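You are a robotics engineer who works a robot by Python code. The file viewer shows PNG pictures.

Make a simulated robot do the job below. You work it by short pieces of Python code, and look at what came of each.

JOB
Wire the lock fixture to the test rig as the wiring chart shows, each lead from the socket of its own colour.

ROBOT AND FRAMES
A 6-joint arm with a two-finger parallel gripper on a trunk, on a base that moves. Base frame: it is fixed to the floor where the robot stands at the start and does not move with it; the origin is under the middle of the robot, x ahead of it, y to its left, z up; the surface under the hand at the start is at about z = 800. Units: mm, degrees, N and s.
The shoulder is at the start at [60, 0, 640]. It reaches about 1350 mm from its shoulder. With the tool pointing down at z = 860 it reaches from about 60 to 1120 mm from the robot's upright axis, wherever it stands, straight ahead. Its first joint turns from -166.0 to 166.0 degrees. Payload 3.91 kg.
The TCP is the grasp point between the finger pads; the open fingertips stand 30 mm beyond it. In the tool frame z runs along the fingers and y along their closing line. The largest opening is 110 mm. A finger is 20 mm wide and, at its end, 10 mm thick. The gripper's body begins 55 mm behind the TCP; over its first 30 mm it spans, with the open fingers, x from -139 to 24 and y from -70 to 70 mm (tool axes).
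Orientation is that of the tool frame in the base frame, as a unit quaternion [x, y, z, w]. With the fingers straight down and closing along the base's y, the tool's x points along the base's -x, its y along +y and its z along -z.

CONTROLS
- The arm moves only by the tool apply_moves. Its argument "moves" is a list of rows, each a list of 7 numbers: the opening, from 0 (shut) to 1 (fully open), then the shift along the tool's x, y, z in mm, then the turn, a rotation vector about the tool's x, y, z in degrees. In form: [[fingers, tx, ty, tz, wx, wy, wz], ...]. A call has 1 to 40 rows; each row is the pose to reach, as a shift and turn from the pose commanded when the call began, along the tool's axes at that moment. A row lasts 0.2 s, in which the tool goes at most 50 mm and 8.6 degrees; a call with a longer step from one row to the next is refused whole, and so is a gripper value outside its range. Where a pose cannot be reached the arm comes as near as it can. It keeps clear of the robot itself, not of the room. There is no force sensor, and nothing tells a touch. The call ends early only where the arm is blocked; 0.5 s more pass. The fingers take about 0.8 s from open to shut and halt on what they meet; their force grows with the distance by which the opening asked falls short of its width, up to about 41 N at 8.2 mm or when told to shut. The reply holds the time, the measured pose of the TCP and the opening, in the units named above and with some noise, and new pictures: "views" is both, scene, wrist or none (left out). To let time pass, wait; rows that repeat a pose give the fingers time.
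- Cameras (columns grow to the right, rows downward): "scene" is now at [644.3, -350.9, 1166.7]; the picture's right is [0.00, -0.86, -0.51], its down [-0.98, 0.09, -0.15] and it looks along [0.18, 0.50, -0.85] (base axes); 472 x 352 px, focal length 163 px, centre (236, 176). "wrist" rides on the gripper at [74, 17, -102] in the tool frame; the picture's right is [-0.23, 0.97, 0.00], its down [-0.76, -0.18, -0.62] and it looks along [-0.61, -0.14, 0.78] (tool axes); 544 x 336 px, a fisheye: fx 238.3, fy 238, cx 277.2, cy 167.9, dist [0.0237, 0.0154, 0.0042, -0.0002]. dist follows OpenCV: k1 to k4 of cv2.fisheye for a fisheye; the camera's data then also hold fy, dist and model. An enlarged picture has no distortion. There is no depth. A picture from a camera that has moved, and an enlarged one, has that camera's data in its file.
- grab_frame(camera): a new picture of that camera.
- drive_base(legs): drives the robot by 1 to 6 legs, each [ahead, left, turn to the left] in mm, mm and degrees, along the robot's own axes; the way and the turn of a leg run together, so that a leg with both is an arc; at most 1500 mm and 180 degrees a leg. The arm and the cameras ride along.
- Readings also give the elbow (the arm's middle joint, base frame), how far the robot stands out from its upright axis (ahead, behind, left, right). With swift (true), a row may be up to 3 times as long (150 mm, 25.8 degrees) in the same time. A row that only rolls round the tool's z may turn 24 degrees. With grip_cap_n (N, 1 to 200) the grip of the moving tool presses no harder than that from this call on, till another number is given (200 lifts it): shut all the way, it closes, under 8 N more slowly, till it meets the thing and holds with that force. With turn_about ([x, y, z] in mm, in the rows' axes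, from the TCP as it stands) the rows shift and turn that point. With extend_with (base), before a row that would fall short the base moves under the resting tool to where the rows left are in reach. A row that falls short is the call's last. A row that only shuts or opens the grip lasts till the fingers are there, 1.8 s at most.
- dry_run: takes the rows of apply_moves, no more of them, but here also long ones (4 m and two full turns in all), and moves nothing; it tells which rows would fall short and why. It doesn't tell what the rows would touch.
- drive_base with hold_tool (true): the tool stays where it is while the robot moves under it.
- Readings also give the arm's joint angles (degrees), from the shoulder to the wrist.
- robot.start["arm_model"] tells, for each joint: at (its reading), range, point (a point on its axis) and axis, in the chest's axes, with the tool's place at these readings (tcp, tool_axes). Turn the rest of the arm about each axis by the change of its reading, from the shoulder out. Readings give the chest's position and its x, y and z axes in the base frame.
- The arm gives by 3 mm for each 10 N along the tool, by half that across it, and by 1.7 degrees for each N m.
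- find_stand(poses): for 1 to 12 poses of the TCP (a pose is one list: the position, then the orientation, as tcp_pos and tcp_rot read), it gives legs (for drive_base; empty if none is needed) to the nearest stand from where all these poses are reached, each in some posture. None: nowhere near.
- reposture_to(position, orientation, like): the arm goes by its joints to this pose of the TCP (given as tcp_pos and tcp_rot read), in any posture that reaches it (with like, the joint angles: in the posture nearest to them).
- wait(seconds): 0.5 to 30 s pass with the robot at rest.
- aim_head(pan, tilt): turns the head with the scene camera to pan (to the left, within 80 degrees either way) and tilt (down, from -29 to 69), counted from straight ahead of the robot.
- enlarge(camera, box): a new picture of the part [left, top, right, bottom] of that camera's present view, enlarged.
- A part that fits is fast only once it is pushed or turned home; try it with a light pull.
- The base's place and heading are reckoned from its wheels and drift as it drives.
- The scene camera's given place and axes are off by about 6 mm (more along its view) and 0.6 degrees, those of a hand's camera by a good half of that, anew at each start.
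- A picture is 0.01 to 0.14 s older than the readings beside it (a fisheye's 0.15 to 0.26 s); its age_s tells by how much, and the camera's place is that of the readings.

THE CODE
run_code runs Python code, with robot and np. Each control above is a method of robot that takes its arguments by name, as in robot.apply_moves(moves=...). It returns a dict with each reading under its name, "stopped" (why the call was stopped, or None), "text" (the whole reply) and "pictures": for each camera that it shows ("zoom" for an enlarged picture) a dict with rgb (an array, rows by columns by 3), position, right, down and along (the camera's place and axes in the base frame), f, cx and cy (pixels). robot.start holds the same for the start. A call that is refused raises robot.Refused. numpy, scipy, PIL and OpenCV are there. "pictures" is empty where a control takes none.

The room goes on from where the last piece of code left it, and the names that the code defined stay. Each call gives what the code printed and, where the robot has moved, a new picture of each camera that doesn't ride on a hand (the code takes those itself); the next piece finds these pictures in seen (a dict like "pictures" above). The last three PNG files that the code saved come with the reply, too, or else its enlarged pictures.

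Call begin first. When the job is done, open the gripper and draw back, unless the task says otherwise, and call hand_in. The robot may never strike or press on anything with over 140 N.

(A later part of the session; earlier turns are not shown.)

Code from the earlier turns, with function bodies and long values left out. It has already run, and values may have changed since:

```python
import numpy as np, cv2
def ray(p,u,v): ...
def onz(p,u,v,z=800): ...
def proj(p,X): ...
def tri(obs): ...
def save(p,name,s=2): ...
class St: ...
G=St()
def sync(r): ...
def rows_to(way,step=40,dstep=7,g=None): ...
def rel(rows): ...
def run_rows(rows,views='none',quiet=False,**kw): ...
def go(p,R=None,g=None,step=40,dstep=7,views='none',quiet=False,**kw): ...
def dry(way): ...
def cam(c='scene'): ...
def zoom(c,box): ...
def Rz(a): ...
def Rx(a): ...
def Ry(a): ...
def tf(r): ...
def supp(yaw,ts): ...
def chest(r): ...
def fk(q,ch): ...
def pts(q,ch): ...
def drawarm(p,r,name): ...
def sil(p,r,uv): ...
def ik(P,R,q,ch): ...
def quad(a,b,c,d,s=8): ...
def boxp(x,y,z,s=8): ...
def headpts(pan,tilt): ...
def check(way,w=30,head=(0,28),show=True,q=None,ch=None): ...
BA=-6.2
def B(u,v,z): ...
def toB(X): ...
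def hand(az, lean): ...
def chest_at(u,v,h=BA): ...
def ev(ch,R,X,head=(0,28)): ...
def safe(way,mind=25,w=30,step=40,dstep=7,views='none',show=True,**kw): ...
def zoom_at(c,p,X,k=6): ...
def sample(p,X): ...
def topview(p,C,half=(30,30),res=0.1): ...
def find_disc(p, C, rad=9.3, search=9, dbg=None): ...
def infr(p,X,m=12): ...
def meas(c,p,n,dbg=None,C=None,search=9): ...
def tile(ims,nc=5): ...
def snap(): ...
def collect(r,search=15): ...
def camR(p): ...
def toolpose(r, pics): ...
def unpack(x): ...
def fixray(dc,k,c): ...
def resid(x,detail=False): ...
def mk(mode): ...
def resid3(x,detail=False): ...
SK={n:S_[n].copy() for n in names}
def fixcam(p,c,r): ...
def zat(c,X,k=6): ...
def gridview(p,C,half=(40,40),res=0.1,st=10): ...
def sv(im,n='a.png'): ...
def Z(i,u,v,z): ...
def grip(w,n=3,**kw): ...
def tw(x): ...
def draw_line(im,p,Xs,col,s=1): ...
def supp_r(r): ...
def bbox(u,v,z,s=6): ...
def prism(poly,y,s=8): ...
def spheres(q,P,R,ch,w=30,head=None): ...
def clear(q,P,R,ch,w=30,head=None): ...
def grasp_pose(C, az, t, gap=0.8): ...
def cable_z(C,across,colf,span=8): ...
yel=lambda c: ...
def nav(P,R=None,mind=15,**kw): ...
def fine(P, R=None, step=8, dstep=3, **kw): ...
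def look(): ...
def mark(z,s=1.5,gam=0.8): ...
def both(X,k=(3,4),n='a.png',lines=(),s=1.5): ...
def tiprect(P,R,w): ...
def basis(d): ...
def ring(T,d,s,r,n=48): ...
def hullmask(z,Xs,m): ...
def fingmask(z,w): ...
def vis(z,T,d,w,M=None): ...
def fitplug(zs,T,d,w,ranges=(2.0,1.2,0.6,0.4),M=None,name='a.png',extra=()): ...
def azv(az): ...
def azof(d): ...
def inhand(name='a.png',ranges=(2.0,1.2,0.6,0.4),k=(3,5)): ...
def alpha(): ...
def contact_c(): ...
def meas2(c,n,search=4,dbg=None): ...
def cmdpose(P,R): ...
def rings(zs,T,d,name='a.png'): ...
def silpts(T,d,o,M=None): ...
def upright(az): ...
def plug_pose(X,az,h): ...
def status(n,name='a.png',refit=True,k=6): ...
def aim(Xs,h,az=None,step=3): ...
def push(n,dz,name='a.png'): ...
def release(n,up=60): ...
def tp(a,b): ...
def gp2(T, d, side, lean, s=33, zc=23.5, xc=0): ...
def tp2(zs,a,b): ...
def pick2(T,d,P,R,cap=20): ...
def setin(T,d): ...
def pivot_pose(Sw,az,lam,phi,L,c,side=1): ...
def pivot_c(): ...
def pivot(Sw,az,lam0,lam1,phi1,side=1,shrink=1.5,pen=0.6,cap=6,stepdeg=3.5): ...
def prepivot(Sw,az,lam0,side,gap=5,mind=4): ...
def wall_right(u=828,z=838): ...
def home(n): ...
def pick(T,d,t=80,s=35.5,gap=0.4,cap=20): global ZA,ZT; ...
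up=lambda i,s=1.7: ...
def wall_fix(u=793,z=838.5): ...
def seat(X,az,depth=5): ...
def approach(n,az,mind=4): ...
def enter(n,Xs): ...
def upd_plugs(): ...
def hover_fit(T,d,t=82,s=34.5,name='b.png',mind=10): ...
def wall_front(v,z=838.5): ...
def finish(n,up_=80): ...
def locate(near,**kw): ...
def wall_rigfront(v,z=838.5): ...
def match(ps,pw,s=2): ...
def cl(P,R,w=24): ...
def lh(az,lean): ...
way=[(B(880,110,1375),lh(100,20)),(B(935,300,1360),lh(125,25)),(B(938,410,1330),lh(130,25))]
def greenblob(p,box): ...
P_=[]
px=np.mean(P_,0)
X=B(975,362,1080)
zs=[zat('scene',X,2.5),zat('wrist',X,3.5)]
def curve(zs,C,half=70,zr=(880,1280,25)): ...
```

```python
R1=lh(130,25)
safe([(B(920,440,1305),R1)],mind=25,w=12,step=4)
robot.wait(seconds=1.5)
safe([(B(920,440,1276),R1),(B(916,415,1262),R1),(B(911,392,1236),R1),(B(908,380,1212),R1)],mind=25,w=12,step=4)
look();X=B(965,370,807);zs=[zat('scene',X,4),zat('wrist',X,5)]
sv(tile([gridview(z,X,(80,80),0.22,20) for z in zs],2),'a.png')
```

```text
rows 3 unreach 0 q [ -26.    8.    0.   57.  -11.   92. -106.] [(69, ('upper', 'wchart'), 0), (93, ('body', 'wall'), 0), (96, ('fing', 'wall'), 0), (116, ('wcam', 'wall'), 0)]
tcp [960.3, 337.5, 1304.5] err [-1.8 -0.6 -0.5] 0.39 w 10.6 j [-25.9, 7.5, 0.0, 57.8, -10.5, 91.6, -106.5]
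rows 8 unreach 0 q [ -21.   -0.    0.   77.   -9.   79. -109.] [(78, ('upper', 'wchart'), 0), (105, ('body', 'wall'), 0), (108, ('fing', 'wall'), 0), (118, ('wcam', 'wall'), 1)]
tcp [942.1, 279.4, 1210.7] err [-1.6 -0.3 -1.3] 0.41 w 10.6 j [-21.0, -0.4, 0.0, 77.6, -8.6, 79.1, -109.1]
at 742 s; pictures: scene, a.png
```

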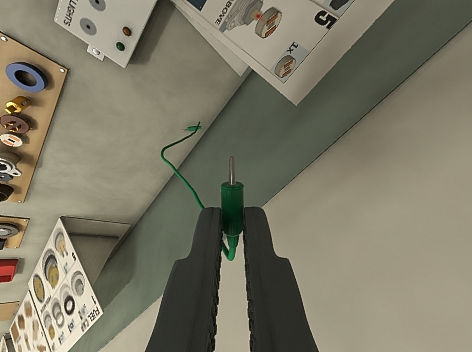

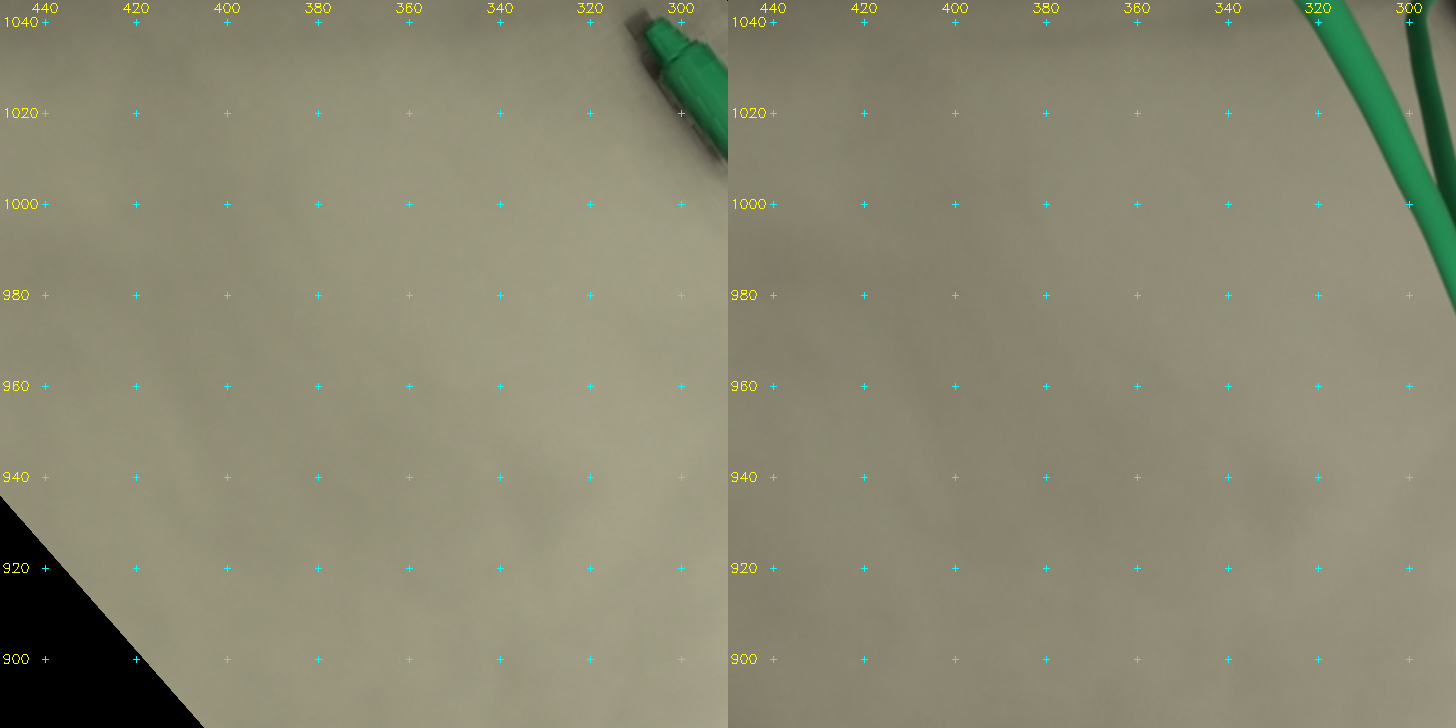

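```python
safe([(B(935,380,1270),R1),(B(945,400,1310),R1),(B(950,425,1310),R1)],mind=25,w=12,step=5)
robot.wait(seconds=5.0)
ims=[]
def peek(X=B(975,365,807)):
    look();z=zat('scene',X,3);ims.append(gridview(z,X,(80,80),0.3,20));return z
peek()
safe([(B(945,424,1280),R1),(B(925,421,1262),R1),(B(900,417,1250),R1)],mind=25,w=12,step=4);peek()
safe([(B(870,412,1228),R1)],mind=25,w=12,step=4);peek()
sv(tile(ims,3),'a.png')
```

```text
rows 9 unreach 0 q [ -23.   11.    0.   53.  -10.   93. -109.] [(65, ('upper', 'wchart'), 8), (75, ('body', 'wall'), 8), (79, ('fing', 'wall'), 8), (96, ('wcam', 'wall'), 8)]
tcp [988.3, 319.9, 1308.0] err [-2. -0. -2.] 0.36 w 10.6 j [-23.7, 10.1, 0.0, 53.8, -10.0, 92.6, -108.9]
rows 6 unreach 0 q [ -25.    2.    0.   71.  -10.   84. -106.] [(69, ('upper', 'wchart'), 0), (78, ('body', 'wall'), 0), (81, ('fing', 'wall'), 0), (94, ('wcam', 'wall'), 1)]
tcp [937.7, 317.5, 1248.7] err [-2.1  0.1 -1.3] 0.34 w 10.6 j [-24.9, 1.8, 0.0, 71.1, -10.5, 84.0, -106.2]
rows 2 unreach 0 q [ -26.   -2.    0.   77.  -11.   82. -105.] [(100, ('upper', 'wchart'), 0), (124, ('fore', 'cap'), 0), (124, ('fore', 'fchart'), 0), (124, ('fore', 'fix'), 0)]
tcp [906.3, 315.0, 1227.0] err [-3.1 -0.6 -1. ] 0.34 w 10.6 j [-25.8, -2.0, 0.0, 77.6, -10.9, 81.4, -104.8]
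at 766 s; pictures: scene, a.png
```

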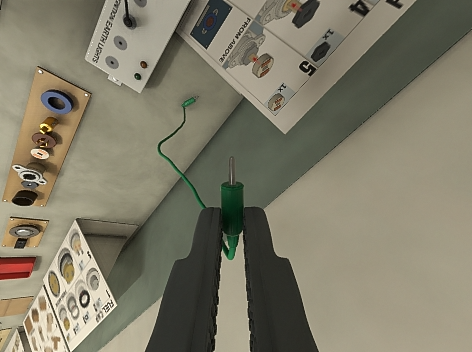

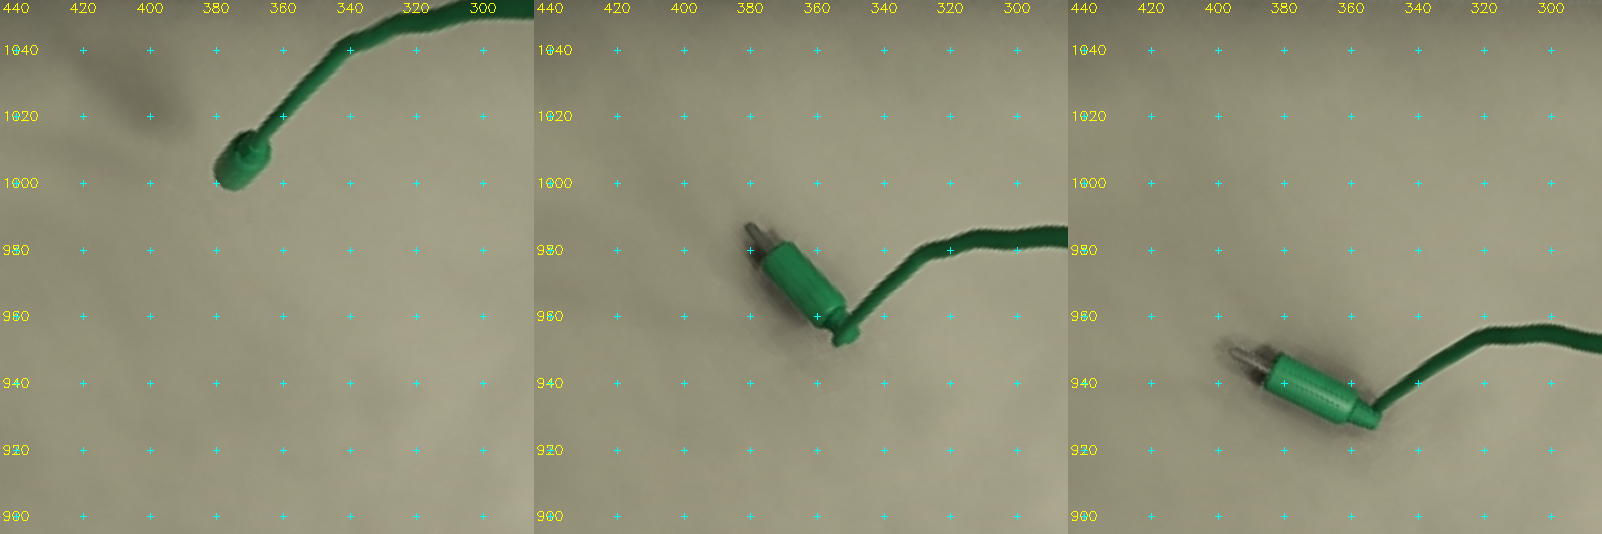

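```python
ims=[];full=[]
for P,R in ((B(858,402,1190),lh(128,22)),(B(845,390,1140),lh(125,15)),(B(835,375,1090),lh(120,8))):
    safe([(P,R)],mind=25,w=12,step=5,dstep=2,show=False);peek(B(960,350,807));full.append(up(G.S['rgb'],1.15))
sv(tile(ims+full,3),'a.png')
```

```text
tcp [895.1, 306.7, 1189.4] err [-1.3 -0.3 -0.6] 0.2 w 10.6 j [-24.9, -3.5, 0.0, 82.9, -9.3, 80.5, -103.0]
tcp [881.2, 296.5, 1140.3] err [-1.   0.   0.3] 0.53 w 10.6 j [-23.3, -4.1, 0.0, 88.0, -5.9, 81.8, -101.6]
tcp [868.7, 282.6, 1090.0] err [-1.9 -0.   0. ] 0.45 w 10.6 j [-21.2, -4.1, 0.0, 92.7, -2.9, 83.4, -98.5]
at 775 s; pictures: scene, a.png
```

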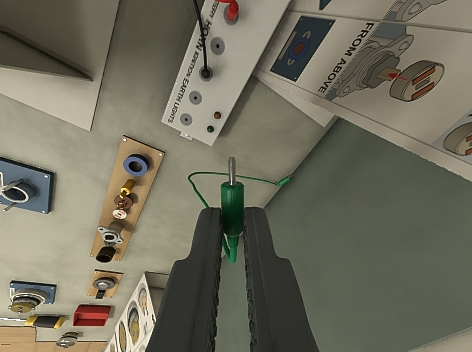

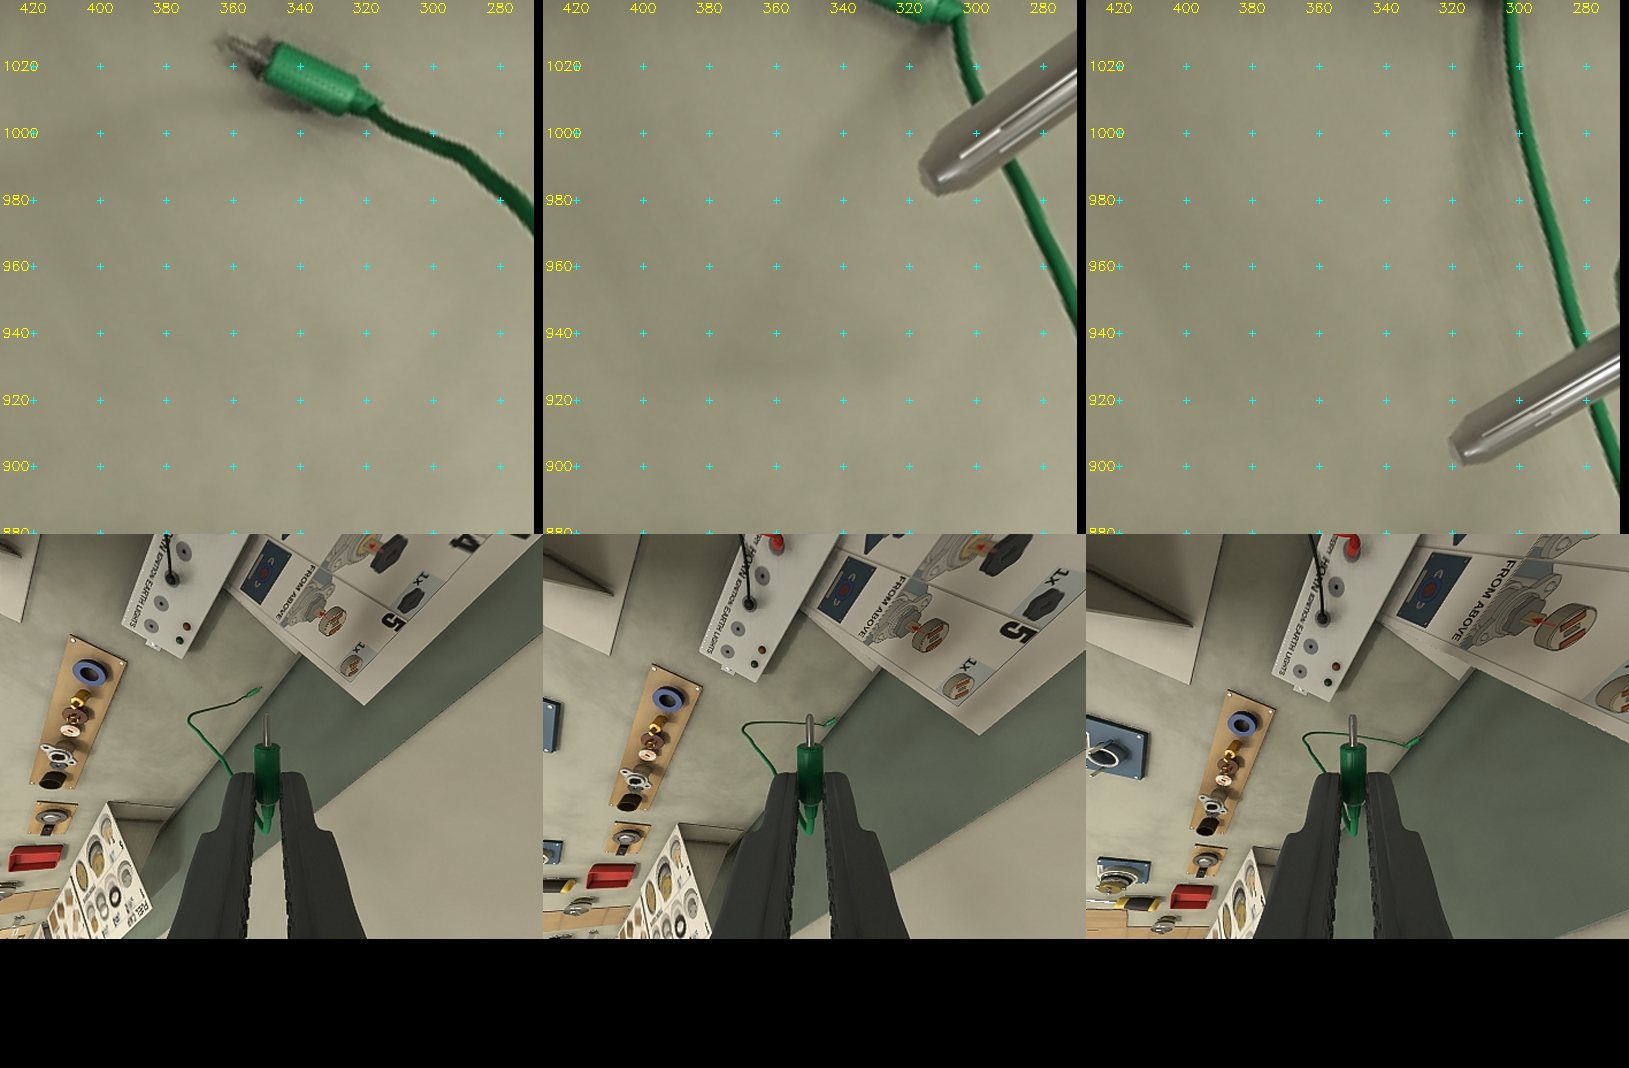

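```python
ims=[];full=[]
for P,R in ((B(845,330,1030),lh(120,4)),(B(840,300,960),lh(112,0)),(B(830,290,910),hand(95,0))):
    safe([(P,R)],mind=20,w=12,step=6,dstep=2,show=False);look();full.append(up(G.S['rgb'],1.15))
sv(tile(full,3),'a.png');save(G.W,'b.png',2)
```

```text
tcp [873.3, 235.8, 1029.8] err [-2.4 -1.  -0.2] 0.29 w 10.6 j [-16.0, -3.4, 0.0, 98.1, -1.1, 81.4, -103.8]
tcp [866.7, 208.1, 959.6] err [-0.8  0.6 -0.4] 0.16 w 10.6 j [-12.9, -2.9, 0.0, 104.8, 0.0, 77.8, -98.8]
tcp [854.9, 198.1, 908.5] err [-1.6 -0.6 -1.5] 0.38 w 10.6 j [-12.1, -3.2, 0.0, 110.4, -0.2, 72.7, -82.6]
at 784 s; pictures: scene, a.png, b.png
```

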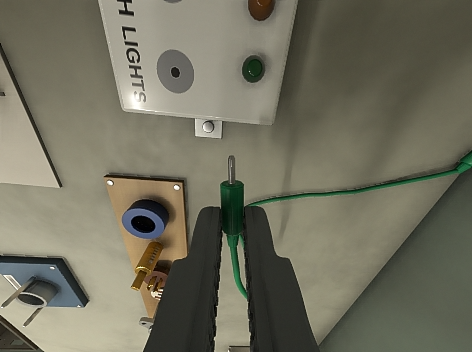

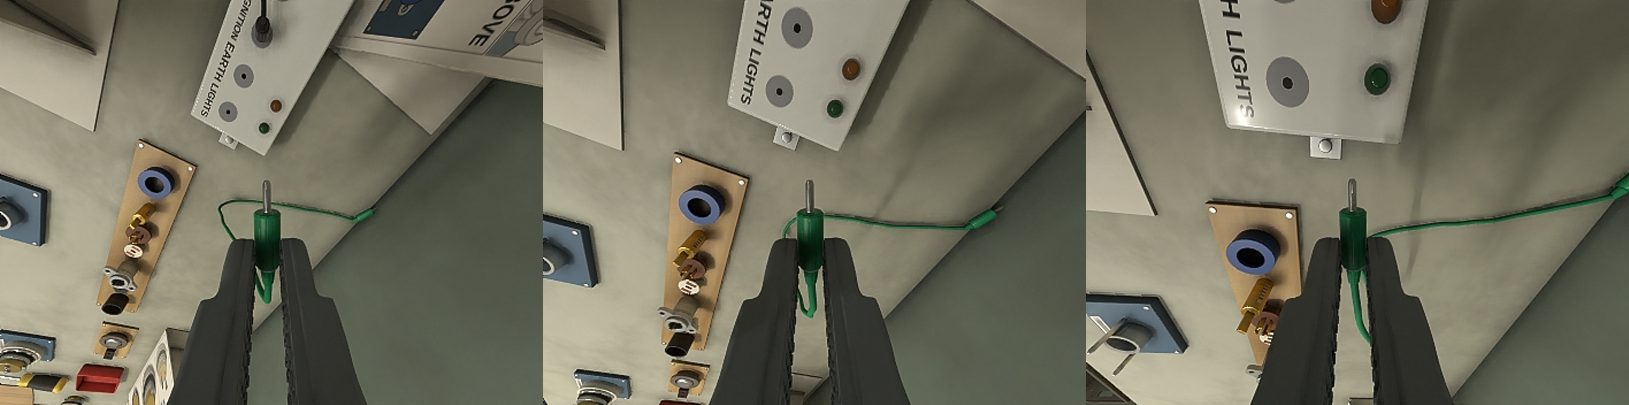

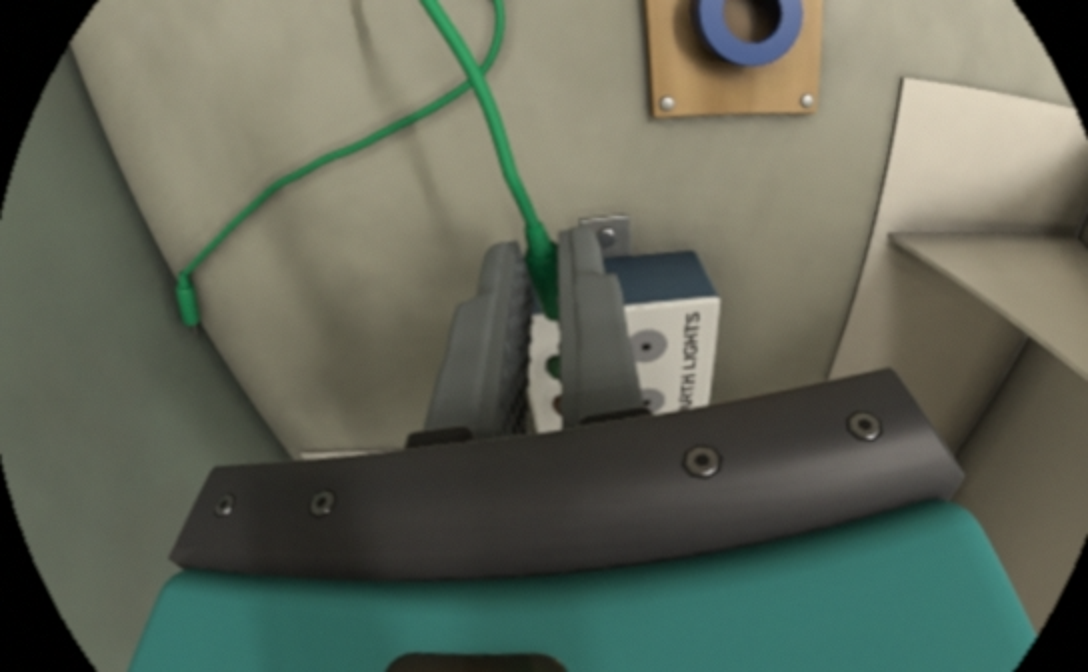

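```python
inhand(ranges=(2,1.2,.6,.4),name=None);G.off=np.zeros(3);locate('LIGHTS');print(contact_c())
Sw=wall_right();P,R=prepivot(Sw,90,0,1,gap=6)
nav(P+[0,0,15],R,step=6,mind=10);look();locate('LIGHTS')
Sw=wall_right();P,R=prepivot(Sw,90,0,1,gap=4)
fine(P,R,step=5);inhand(ranges=(1.2,.6,.4),name=None);locate('LIGHTS');Sw=wall_right()
print(toB(Sw),toB(tw(G.Tt)))
assert 0.5<toB(Sw-tw(G.Tt))[1]<5
pivot(Sw,90,0,0,30,1,shrink=1.3)
inhand(ranges=(3,2,1.2,.6,.4));print(contact_c());save(G.W,'b.png',2)
```

```text
fit n 120 med 0.061 bias 0.02
tip in tool [-34.91   0.34  34.84] dir [-0.98   0.004  0.201] alpha 78.4 w 10.6 tip bench [825.  323.9 873.4]
locate [('LIGHTS', 's', 120, 9.59)] off [-1.19  1.18  0.4 ] [0. 0. 0.] sd [0.87 0.25 2.92] rms 0.01
(array([-2.73450997,  0.19663048, 28.23800574]), np.float64(32.849999999999945), np.float64(14.099999999999952))
rows 2 unreach 0 q [-12.  -2.   0. 112.   0.  70. -78.] [(33, ('fing', 'rig'), 1), (49, ('fore', 'wchart'), 1), (59, ('fing', 'parts'), 1), (59, ('head', 'plugs'), 1)]
tcp [853.7, 202.4, 885.7] err [-0.1  0.1 -2.2] 0.26 w 10.6 j [-12.6, -2.8, 0.0, 112.5, -0.2, 70.1, -77.2]
locate [('LIGHTS', 's', 120, 9.56), ('LIGHTS', 'w', 116, 9.56)] off [-0.47  1.97 -0.39] [0. 0. 0.] sd [0.06 0.06 0.13] rms 0.02
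tcp [853.4, 204.8, 873.9] err [-1.5  0.  -0.6] 0.33 w 10.6 j [-12.6, -2.4, 0.0, 113.4, 0.3, 68.7, -77.3]
fit n 114 med 0.061 bias -0.02
tip in tool [-35.03   0.34  34.54] dir [-0.981  0.005  0.194] alpha 78.8 w 10.6 tip bench [825.9 331.  839.6]
locate [('LIGHTS', 's', 110, 9.79), ('LIGHTS', 'w', 120, 9.72)] off [-1.98  1.71  0.6 ] [0. 0. 0.] sd [0.08 0.13 0.16] rms 0.16
[826.00875328 333.05008235 838.6423523 ] [825.91828427 331.00233174 839.55847715]
grip 10.6 None
tcp [857.5, 225.6, 894.4] err [ 0.4 -0.6 -0.6] 0.44 w 11.0 j [-15.0, -2.3, 0.0, 111.2, -0.1, 71.0, -74.9]
fit n 106 med 0.054 bias -0.02
tip in tool [-15.07   0.07  60.62] dir [-0.47  -0.002  0.883] alpha 28.0 w 11.0 tip bench [828.  332.1 834. ]
(array([ 2.55722246,  0.15659548, 27.51894467]), np.float64(37.49999999999992), np.float64(4.799999999999983))
at 796 s; pictures: scene, a.png, b.png
```

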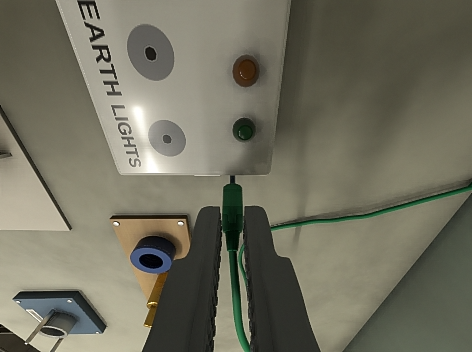

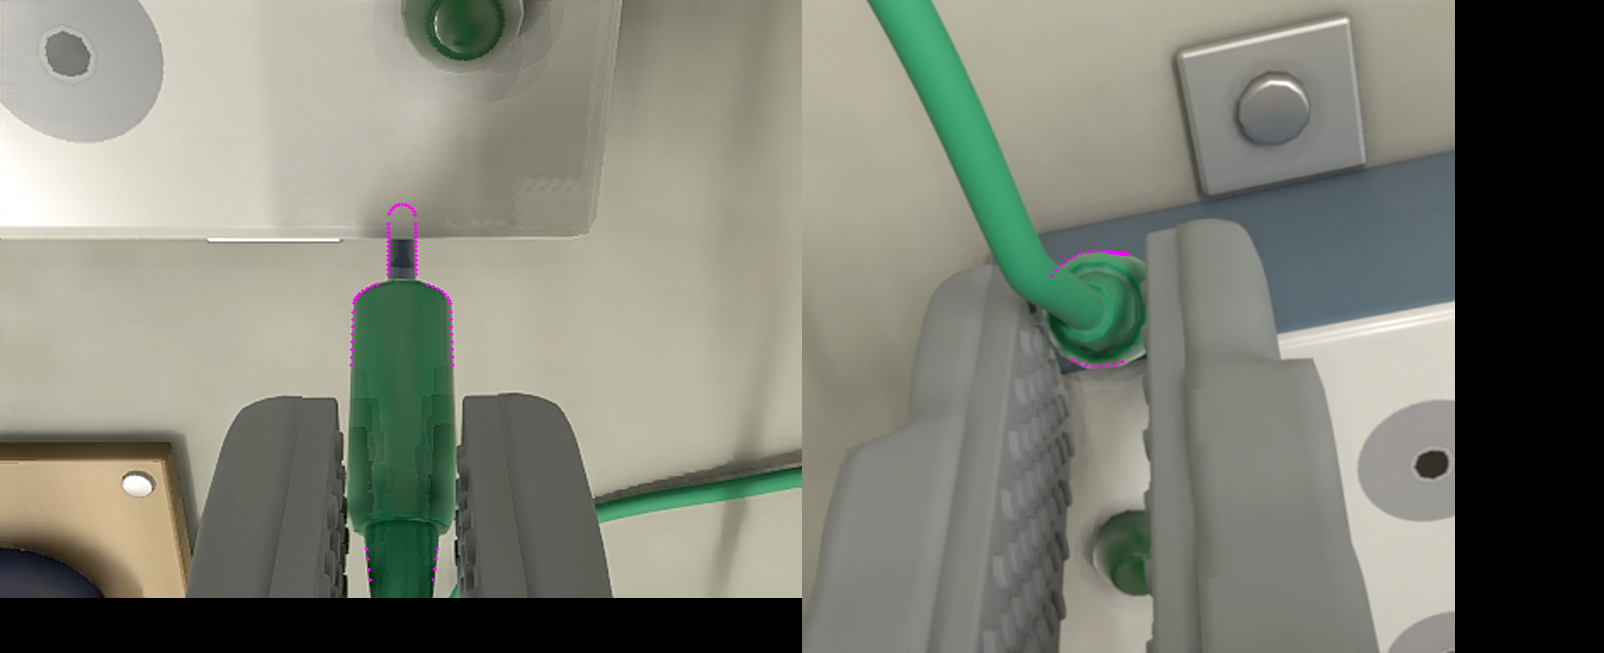

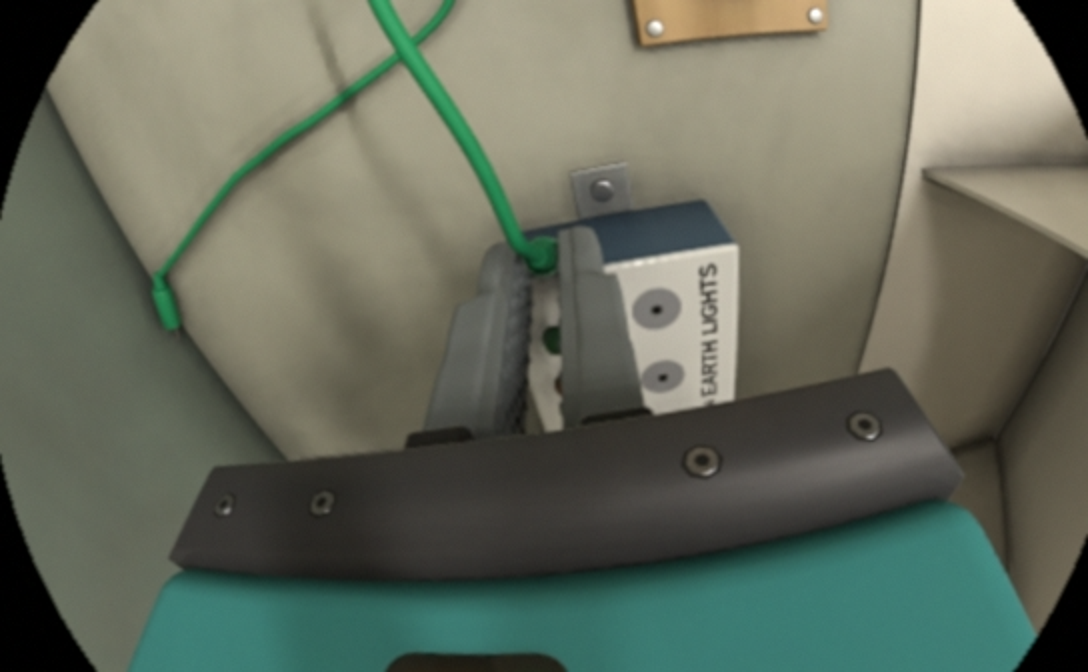

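```python
grip(0,2,grip_cap_n=10)
T=tw(G.Tt);zt=SK['LIGHTS'][2]+G.off[2]-45.0;print('table',zt)
dz=T[2]-(zt+1.5)
way=[(G.pos-azv(90)*1.2,G.R),(G.pos-azv(90)*1.2-[0,0,dz],G.R)]
safe(way,mind=5,w=12,step=3)
inhand(ranges=(2,1.2,.6,.4));print(contact_c());locate('LIGHTS');print(toB(wall_right()))
```

```text
grip 11.0 None
table 801.6423522962949
rows 3 unreach 0 q [-15.  -1.   0. 113.   0.  68. -75.] [(8, ('fing', 'rig'), 2), (26, ('head', 'plugs'), 2), (37, ('fore', 'wchart'), 2), (42, ('head', 'rig'), 2)]
tcp [858.0, 226.4, 863.1] err [ 1.1  1.4 -1.1] 0.44 w 11.0 j [-14.9, -1.5, 0.0, 113.5, 0.0, 67.8, -75.0]
fit n 68 med 0.066 bias -0.02
tip in tool [-15.39   0.11  59.32] dir [-0.467 -0.001  0.884] alpha 27.8 w 11.0 tip bench [828.3 333.1 803.7]
(array([ 1.73934065,  0.13789331, 26.86209379]), np.float64(36.699999999999925), np.float64(6.399999999999977))
locate [('LIGHTS', 's', 107, 9.53), ('EARTH', 's', 83, 9.49), ('LIGHTS', 'w', 120, 9.58)] off [-0.62  1.95 -0.12] [-0.01  0.   -0.01] sd [0.07 0.09 0.12] rms 0.13
[827.3638155  333.2909187  837.91429878]
at 799 s; pictures: scene, a.png
```

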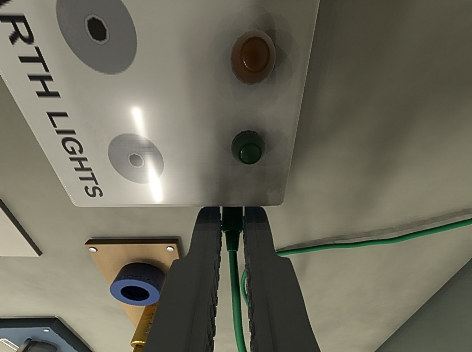

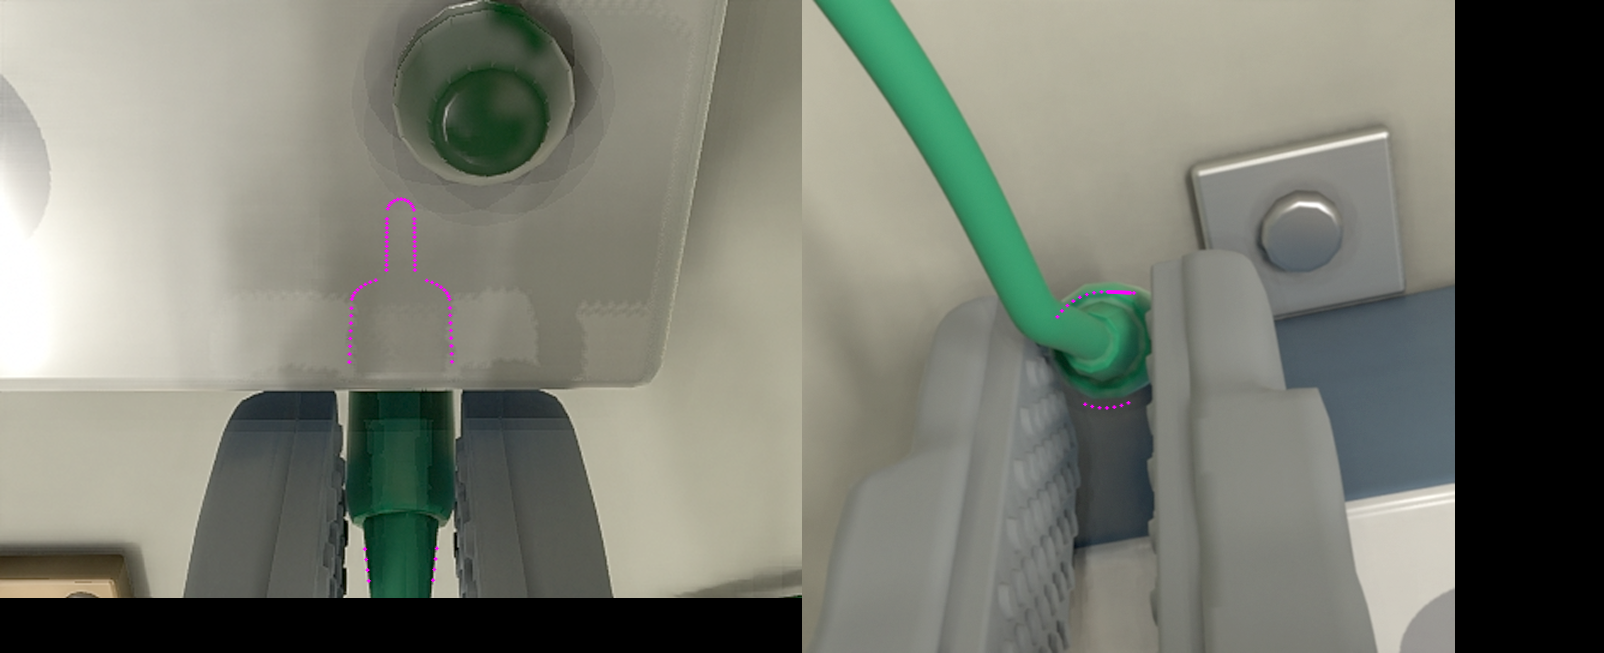

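```python
G.Tt=np.array([-15.07,0.07,60.62]);G.dt=np.array([-0.47,-0.002,0.883]);G.dt/=np.linalg.norm(G.dt)
grip(0,2,grip_cap_n=5)
p0=G.pos.copy();m0=G.P.copy()
go(p0+azv(90)*3.6+[0,0,-9.5],step=1.2)
look();mv=G.P-m0;print(toB(mv))
grip(0,2,grip_cap_n=12)
run_rows(rows_to([(G.pos-azv(90)*3+[0,0,6],None),(G.pos-azv(90)*4+[0,0,44],None)],4))
sl=(-mv[2]-1.3)/0.883;G.Tt=G.Tt-G.dt*sl;print('slid',sl)
inhand(ranges=(3,2,1.2,.6,.4));print(contact_c());locate('LIGHTS');print(toB(wall_right()))
```

```text
grip 11.0 None
tcp [856.5, 227.5, 856.4] err [-0.8 -1.1  1.7] 0.4 w 11.6 j [-15.2, -1.1, 0.0, 113.9, -0.3, 67.3, -74.5]
[-1.51061064  0.94236696 -6.7       ]
grip 11.2 None
tcp [857.1, 225.8, 897.8] err [ 0.2  1.2 -0.9] 0.44 w 11.2 j [-14.7, -2.4, 0.0, 110.8, 0.2, 71.6, -75.2]
slid 6.1155152887882736
fit n 113 med 0.025 bias -0.02
tip in tool [-13.    -0.09  54.8 ] dir [-0.496 -0.006  0.868] alpha 29.7 w 11.2 tip bench [827.5 330.3 843. ]
(array([ 4.07979747,  0.12341834, 24.88578068]), np.float64(34.44999999999993), np.float64(10.899999999999963))
locate [('LIGHTS', 's', 120, 9.75), ('EARTH', 's', 120, 9.71), ('LIGHTS', 'w', 120, 9.68)] off [-0.6   1.91  0.75] [ 0.01 -0.    0.  ] sd [0.06 0.04 0.12] rms 0.09
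[827.39021517 333.24792891 838.79195011]
at 806 s; pictures: scene, a.png
```

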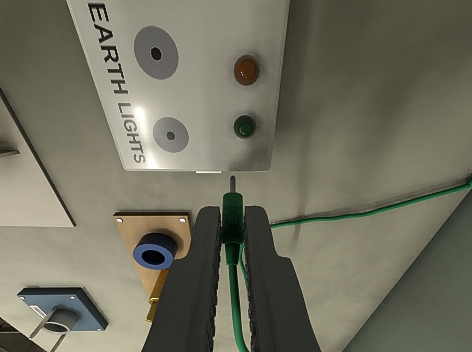

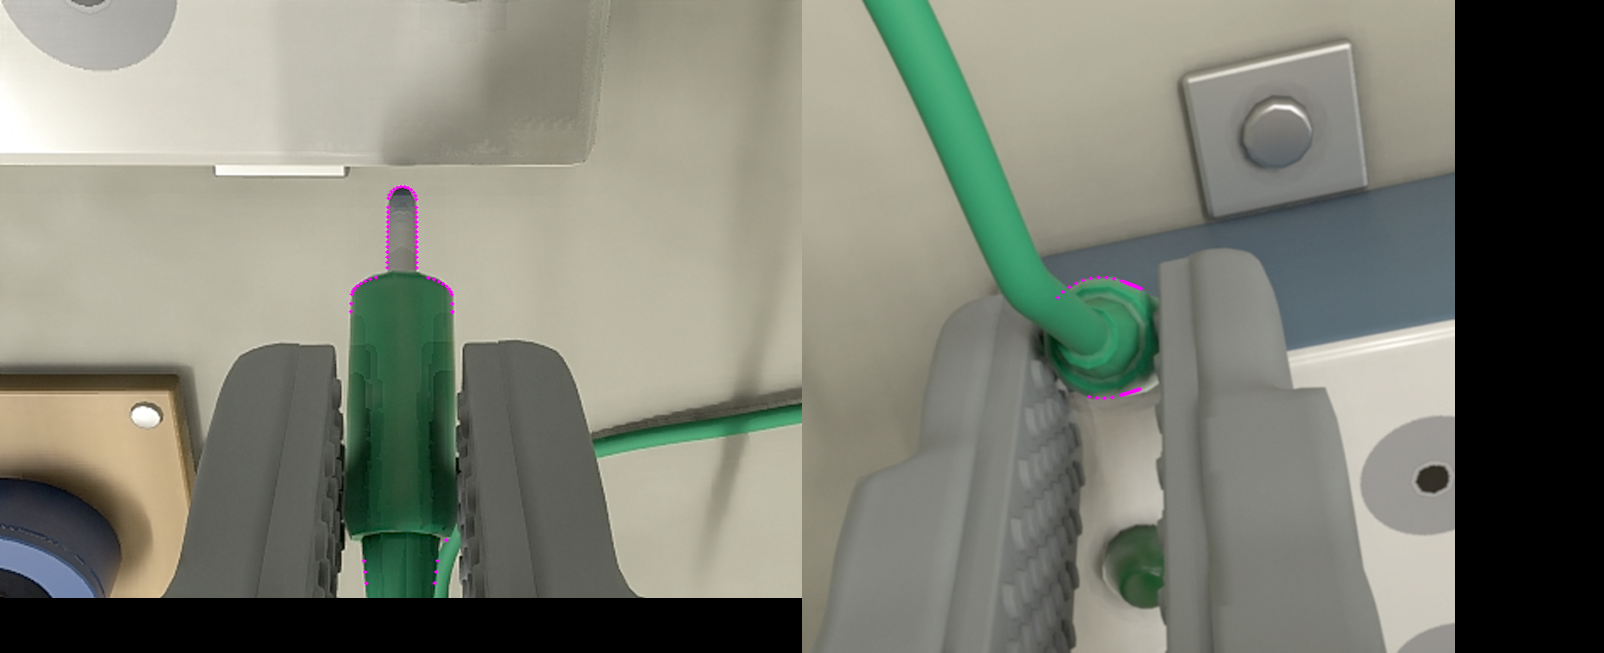

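```python
Sw=wall_right(828,840)
P,R=prepivot(Sw,90,0,1,gap=1.0);fine(P,R,step=2);look()
pivot(Sw,90,0,3,0,1,shrink=1,pen=.3)
run_rows(rows_to([(G.pos-azv(90)*9,None),(G.pos-azv(90)*9+[0,0,24],None)],5))
grip(0,3,grip_cap_n=20)
inhand(ranges=(3,2,1.2,.6,.4),name=None);print(contact_c());rings(G.zs,tw(G.Tt),G.Rm.apply(G.dt),'b.png');save(G.W,'c.png',2)
```

```text
tcp [856.4, 228.0, 895.2] err [-0.6  0.4  0.2] 0.18 w 11.2 j [-15.3, -2.4, 0.0, 111.1, -0.4, 71.1, -74.0]
grip 11.5 None
tcp [858.2, 247.1, 896.5] err [-1.4 -1.4 -1.4] 0.22 w 11.5 j [-18.0, -1.5, 0.0, 109.9, -2.8, 72.4, -71.0]
tcp [857.1, 240.6, 920.7] err [-1.5  1.  -1.2] 0.31 w 11.5 j [-17.3, -2.3, 0.0, 108.2, -2.6, 74.8, -71.9]
grip 11.0 None
fit n 97 med 0.061 bias -0.02
tip in tool [ 5.33  0.13 58.89] dir [ 0.016 -0.     1.   ] alpha -0.9 w 11.0 tip bench [825.7 323.2 861.8]
(array([ 4.76106435,  0.13835229, 24.34143134]), np.float64(34.54999999999993), np.float64(10.69999999999996))
at 815 s; pictures: scene, b.png, c.png
```

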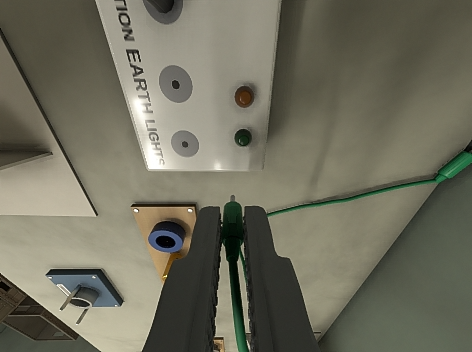

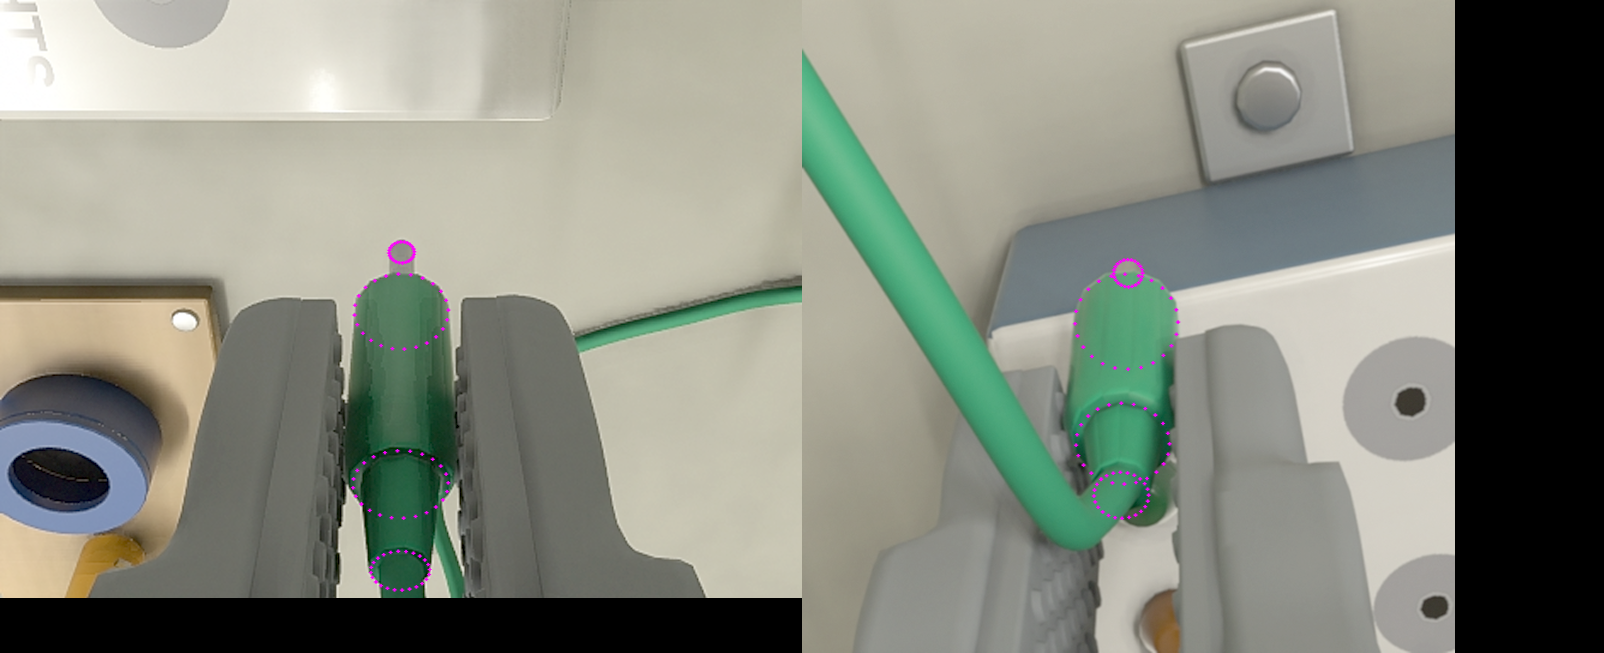

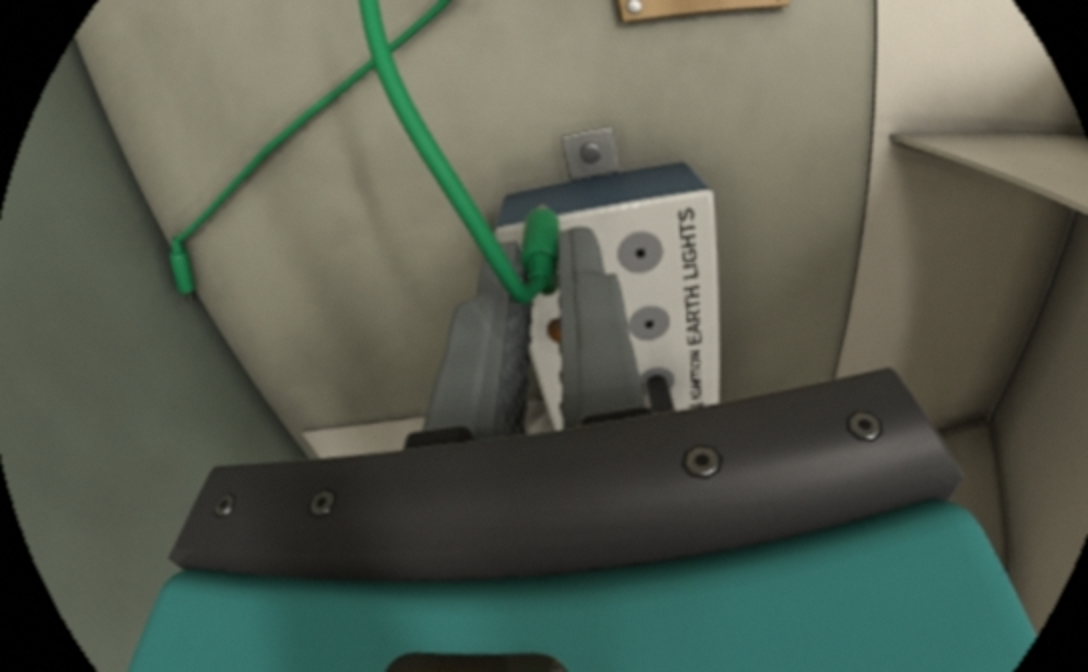

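```python
grip(0,3,grip_cap_n=200)
az=120
P,R=plug_pose(SK['EARTH']+G.off,az,-14);check([(P+[0,0,50],R),(P,R)],17)
P,R=plug_pose(SK['EARTH']+G.off+B(5,-25,0),az,35);nav(P,R,step=8,mind=8,dstep=4)
Xs=approach('EARTH',az);save(G.W,'a.png',2)
```

```text
grip 10.7 None
rows 10 unreach 0 q [-23.  -3.   0. 112.   1.  71. -97.] [(6, ('fing', 'plugs'), 8), (16, ('fing', 'rig'), 9), (42, ('fore', 'wchart'), 9), (47, ('head', 'plugs'), 9)]
rows 7 unreach 0 q [-21.  -4.   0. 108.   1.  76. -99.] [(40, ('fing', 'rig'), 0), (46, ('fing', 'plugs'), 6), (70, ('fore', 'wchart'), 0), (74, ('head', 'plugs'), 0)]
tcp [831.6, 284.8, 940.5] err [-1.   1.1 -0.3] 0.26 w 10.7 j [-21.0, -4.3, 0.0, 108.3, 1.0, 76.1, -98.8]
rows 2 unreach 0 q [-23.  -3.   0. 109.   1.  75. -97.] [(21, ('fing', 'plugs'), 1), (50, ('fing', 'rig'), 1), (66, ('fore', 'wchart'), 1), (84, ('head', 'plugs'), 1)]
tcp [829.0, 308.8, 929.1] err [-1.3 -0.3 -0.7] 0.26 w 10.7 j [-23.6, -3.7, 0.0, 108.9, 1.0, 74.9, -96.2]
rows 1 unreach 0 q [-23.  -3.   0. 110.   1.  73. -97.] [(11, ('fing', 'plugs'), 0), (37, ('fing', 'rig'), 0), (56, ('fore', 'wchart'), 0), (68, ('head', 'plugs'), 0)]
tcp [829.2, 309.8, 913.9] err [-1.1  0.7  0.1] 0.26 w 10.7 j [-23.7, -3.4, 0.0, 110.2, 1.0, 73.2, -96.2]
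fit n 100 med 0.065 bias -0.06
tip in tool [ 5.22  0.23 59.01] dir [0.007 0.    1.   ] alpha -0.4 w 10.7 tip bench [792.7 393.6 854.7]
locate [('EARTH', 's', 107, 9.63), ('HORN', 's', 120, 9.62), ('EARTH', 'w', 99, 9.61), ('LIGHTS', 'w', 120, 9.63)] off [-1.08  0.62  0.95] [ 0.02 -0.   -0.01] sd [0.06 0.05 0.24] rms 0.11
EARTH tip-socket (u,v,z) [-0.97  1.87  7.72] tilt [-0.42  0.48]
tcp [829.9, 307.5, 907.2] err [-0.8 -0.1 -1.3] 0.37 w 10.7 j [-23.7, -3.4, 0.0, 110.8, 0.5, 72.1, -96.6]
fit n 103 med 0.07 bias -0.02
tip in tool [ 5.32  0.11 59.15] dir [ 0.004 -0.003  1.   ] alpha -0.2 w 10.7 tip bench [794.5 391.4 848. ]
locate [('EARTH', 's', 100, 9.53), ('HORN', 's', 120, 9.55), ('EARTH', 'w', 92, 9.55), ('LIGHTS', 'w', 120, 9.59)] off [-0.68 -0.05  0.15] [ 0.01 -0.    0.1 ] sd [0.06 0.06 0.24] rms 0.14
EARTH tip-socket (u,v,z) [0.5  0.31 1.81] tilt [0.34 0.62]
at 822 s; pictures: scene, c.png, b.png, a.png
```

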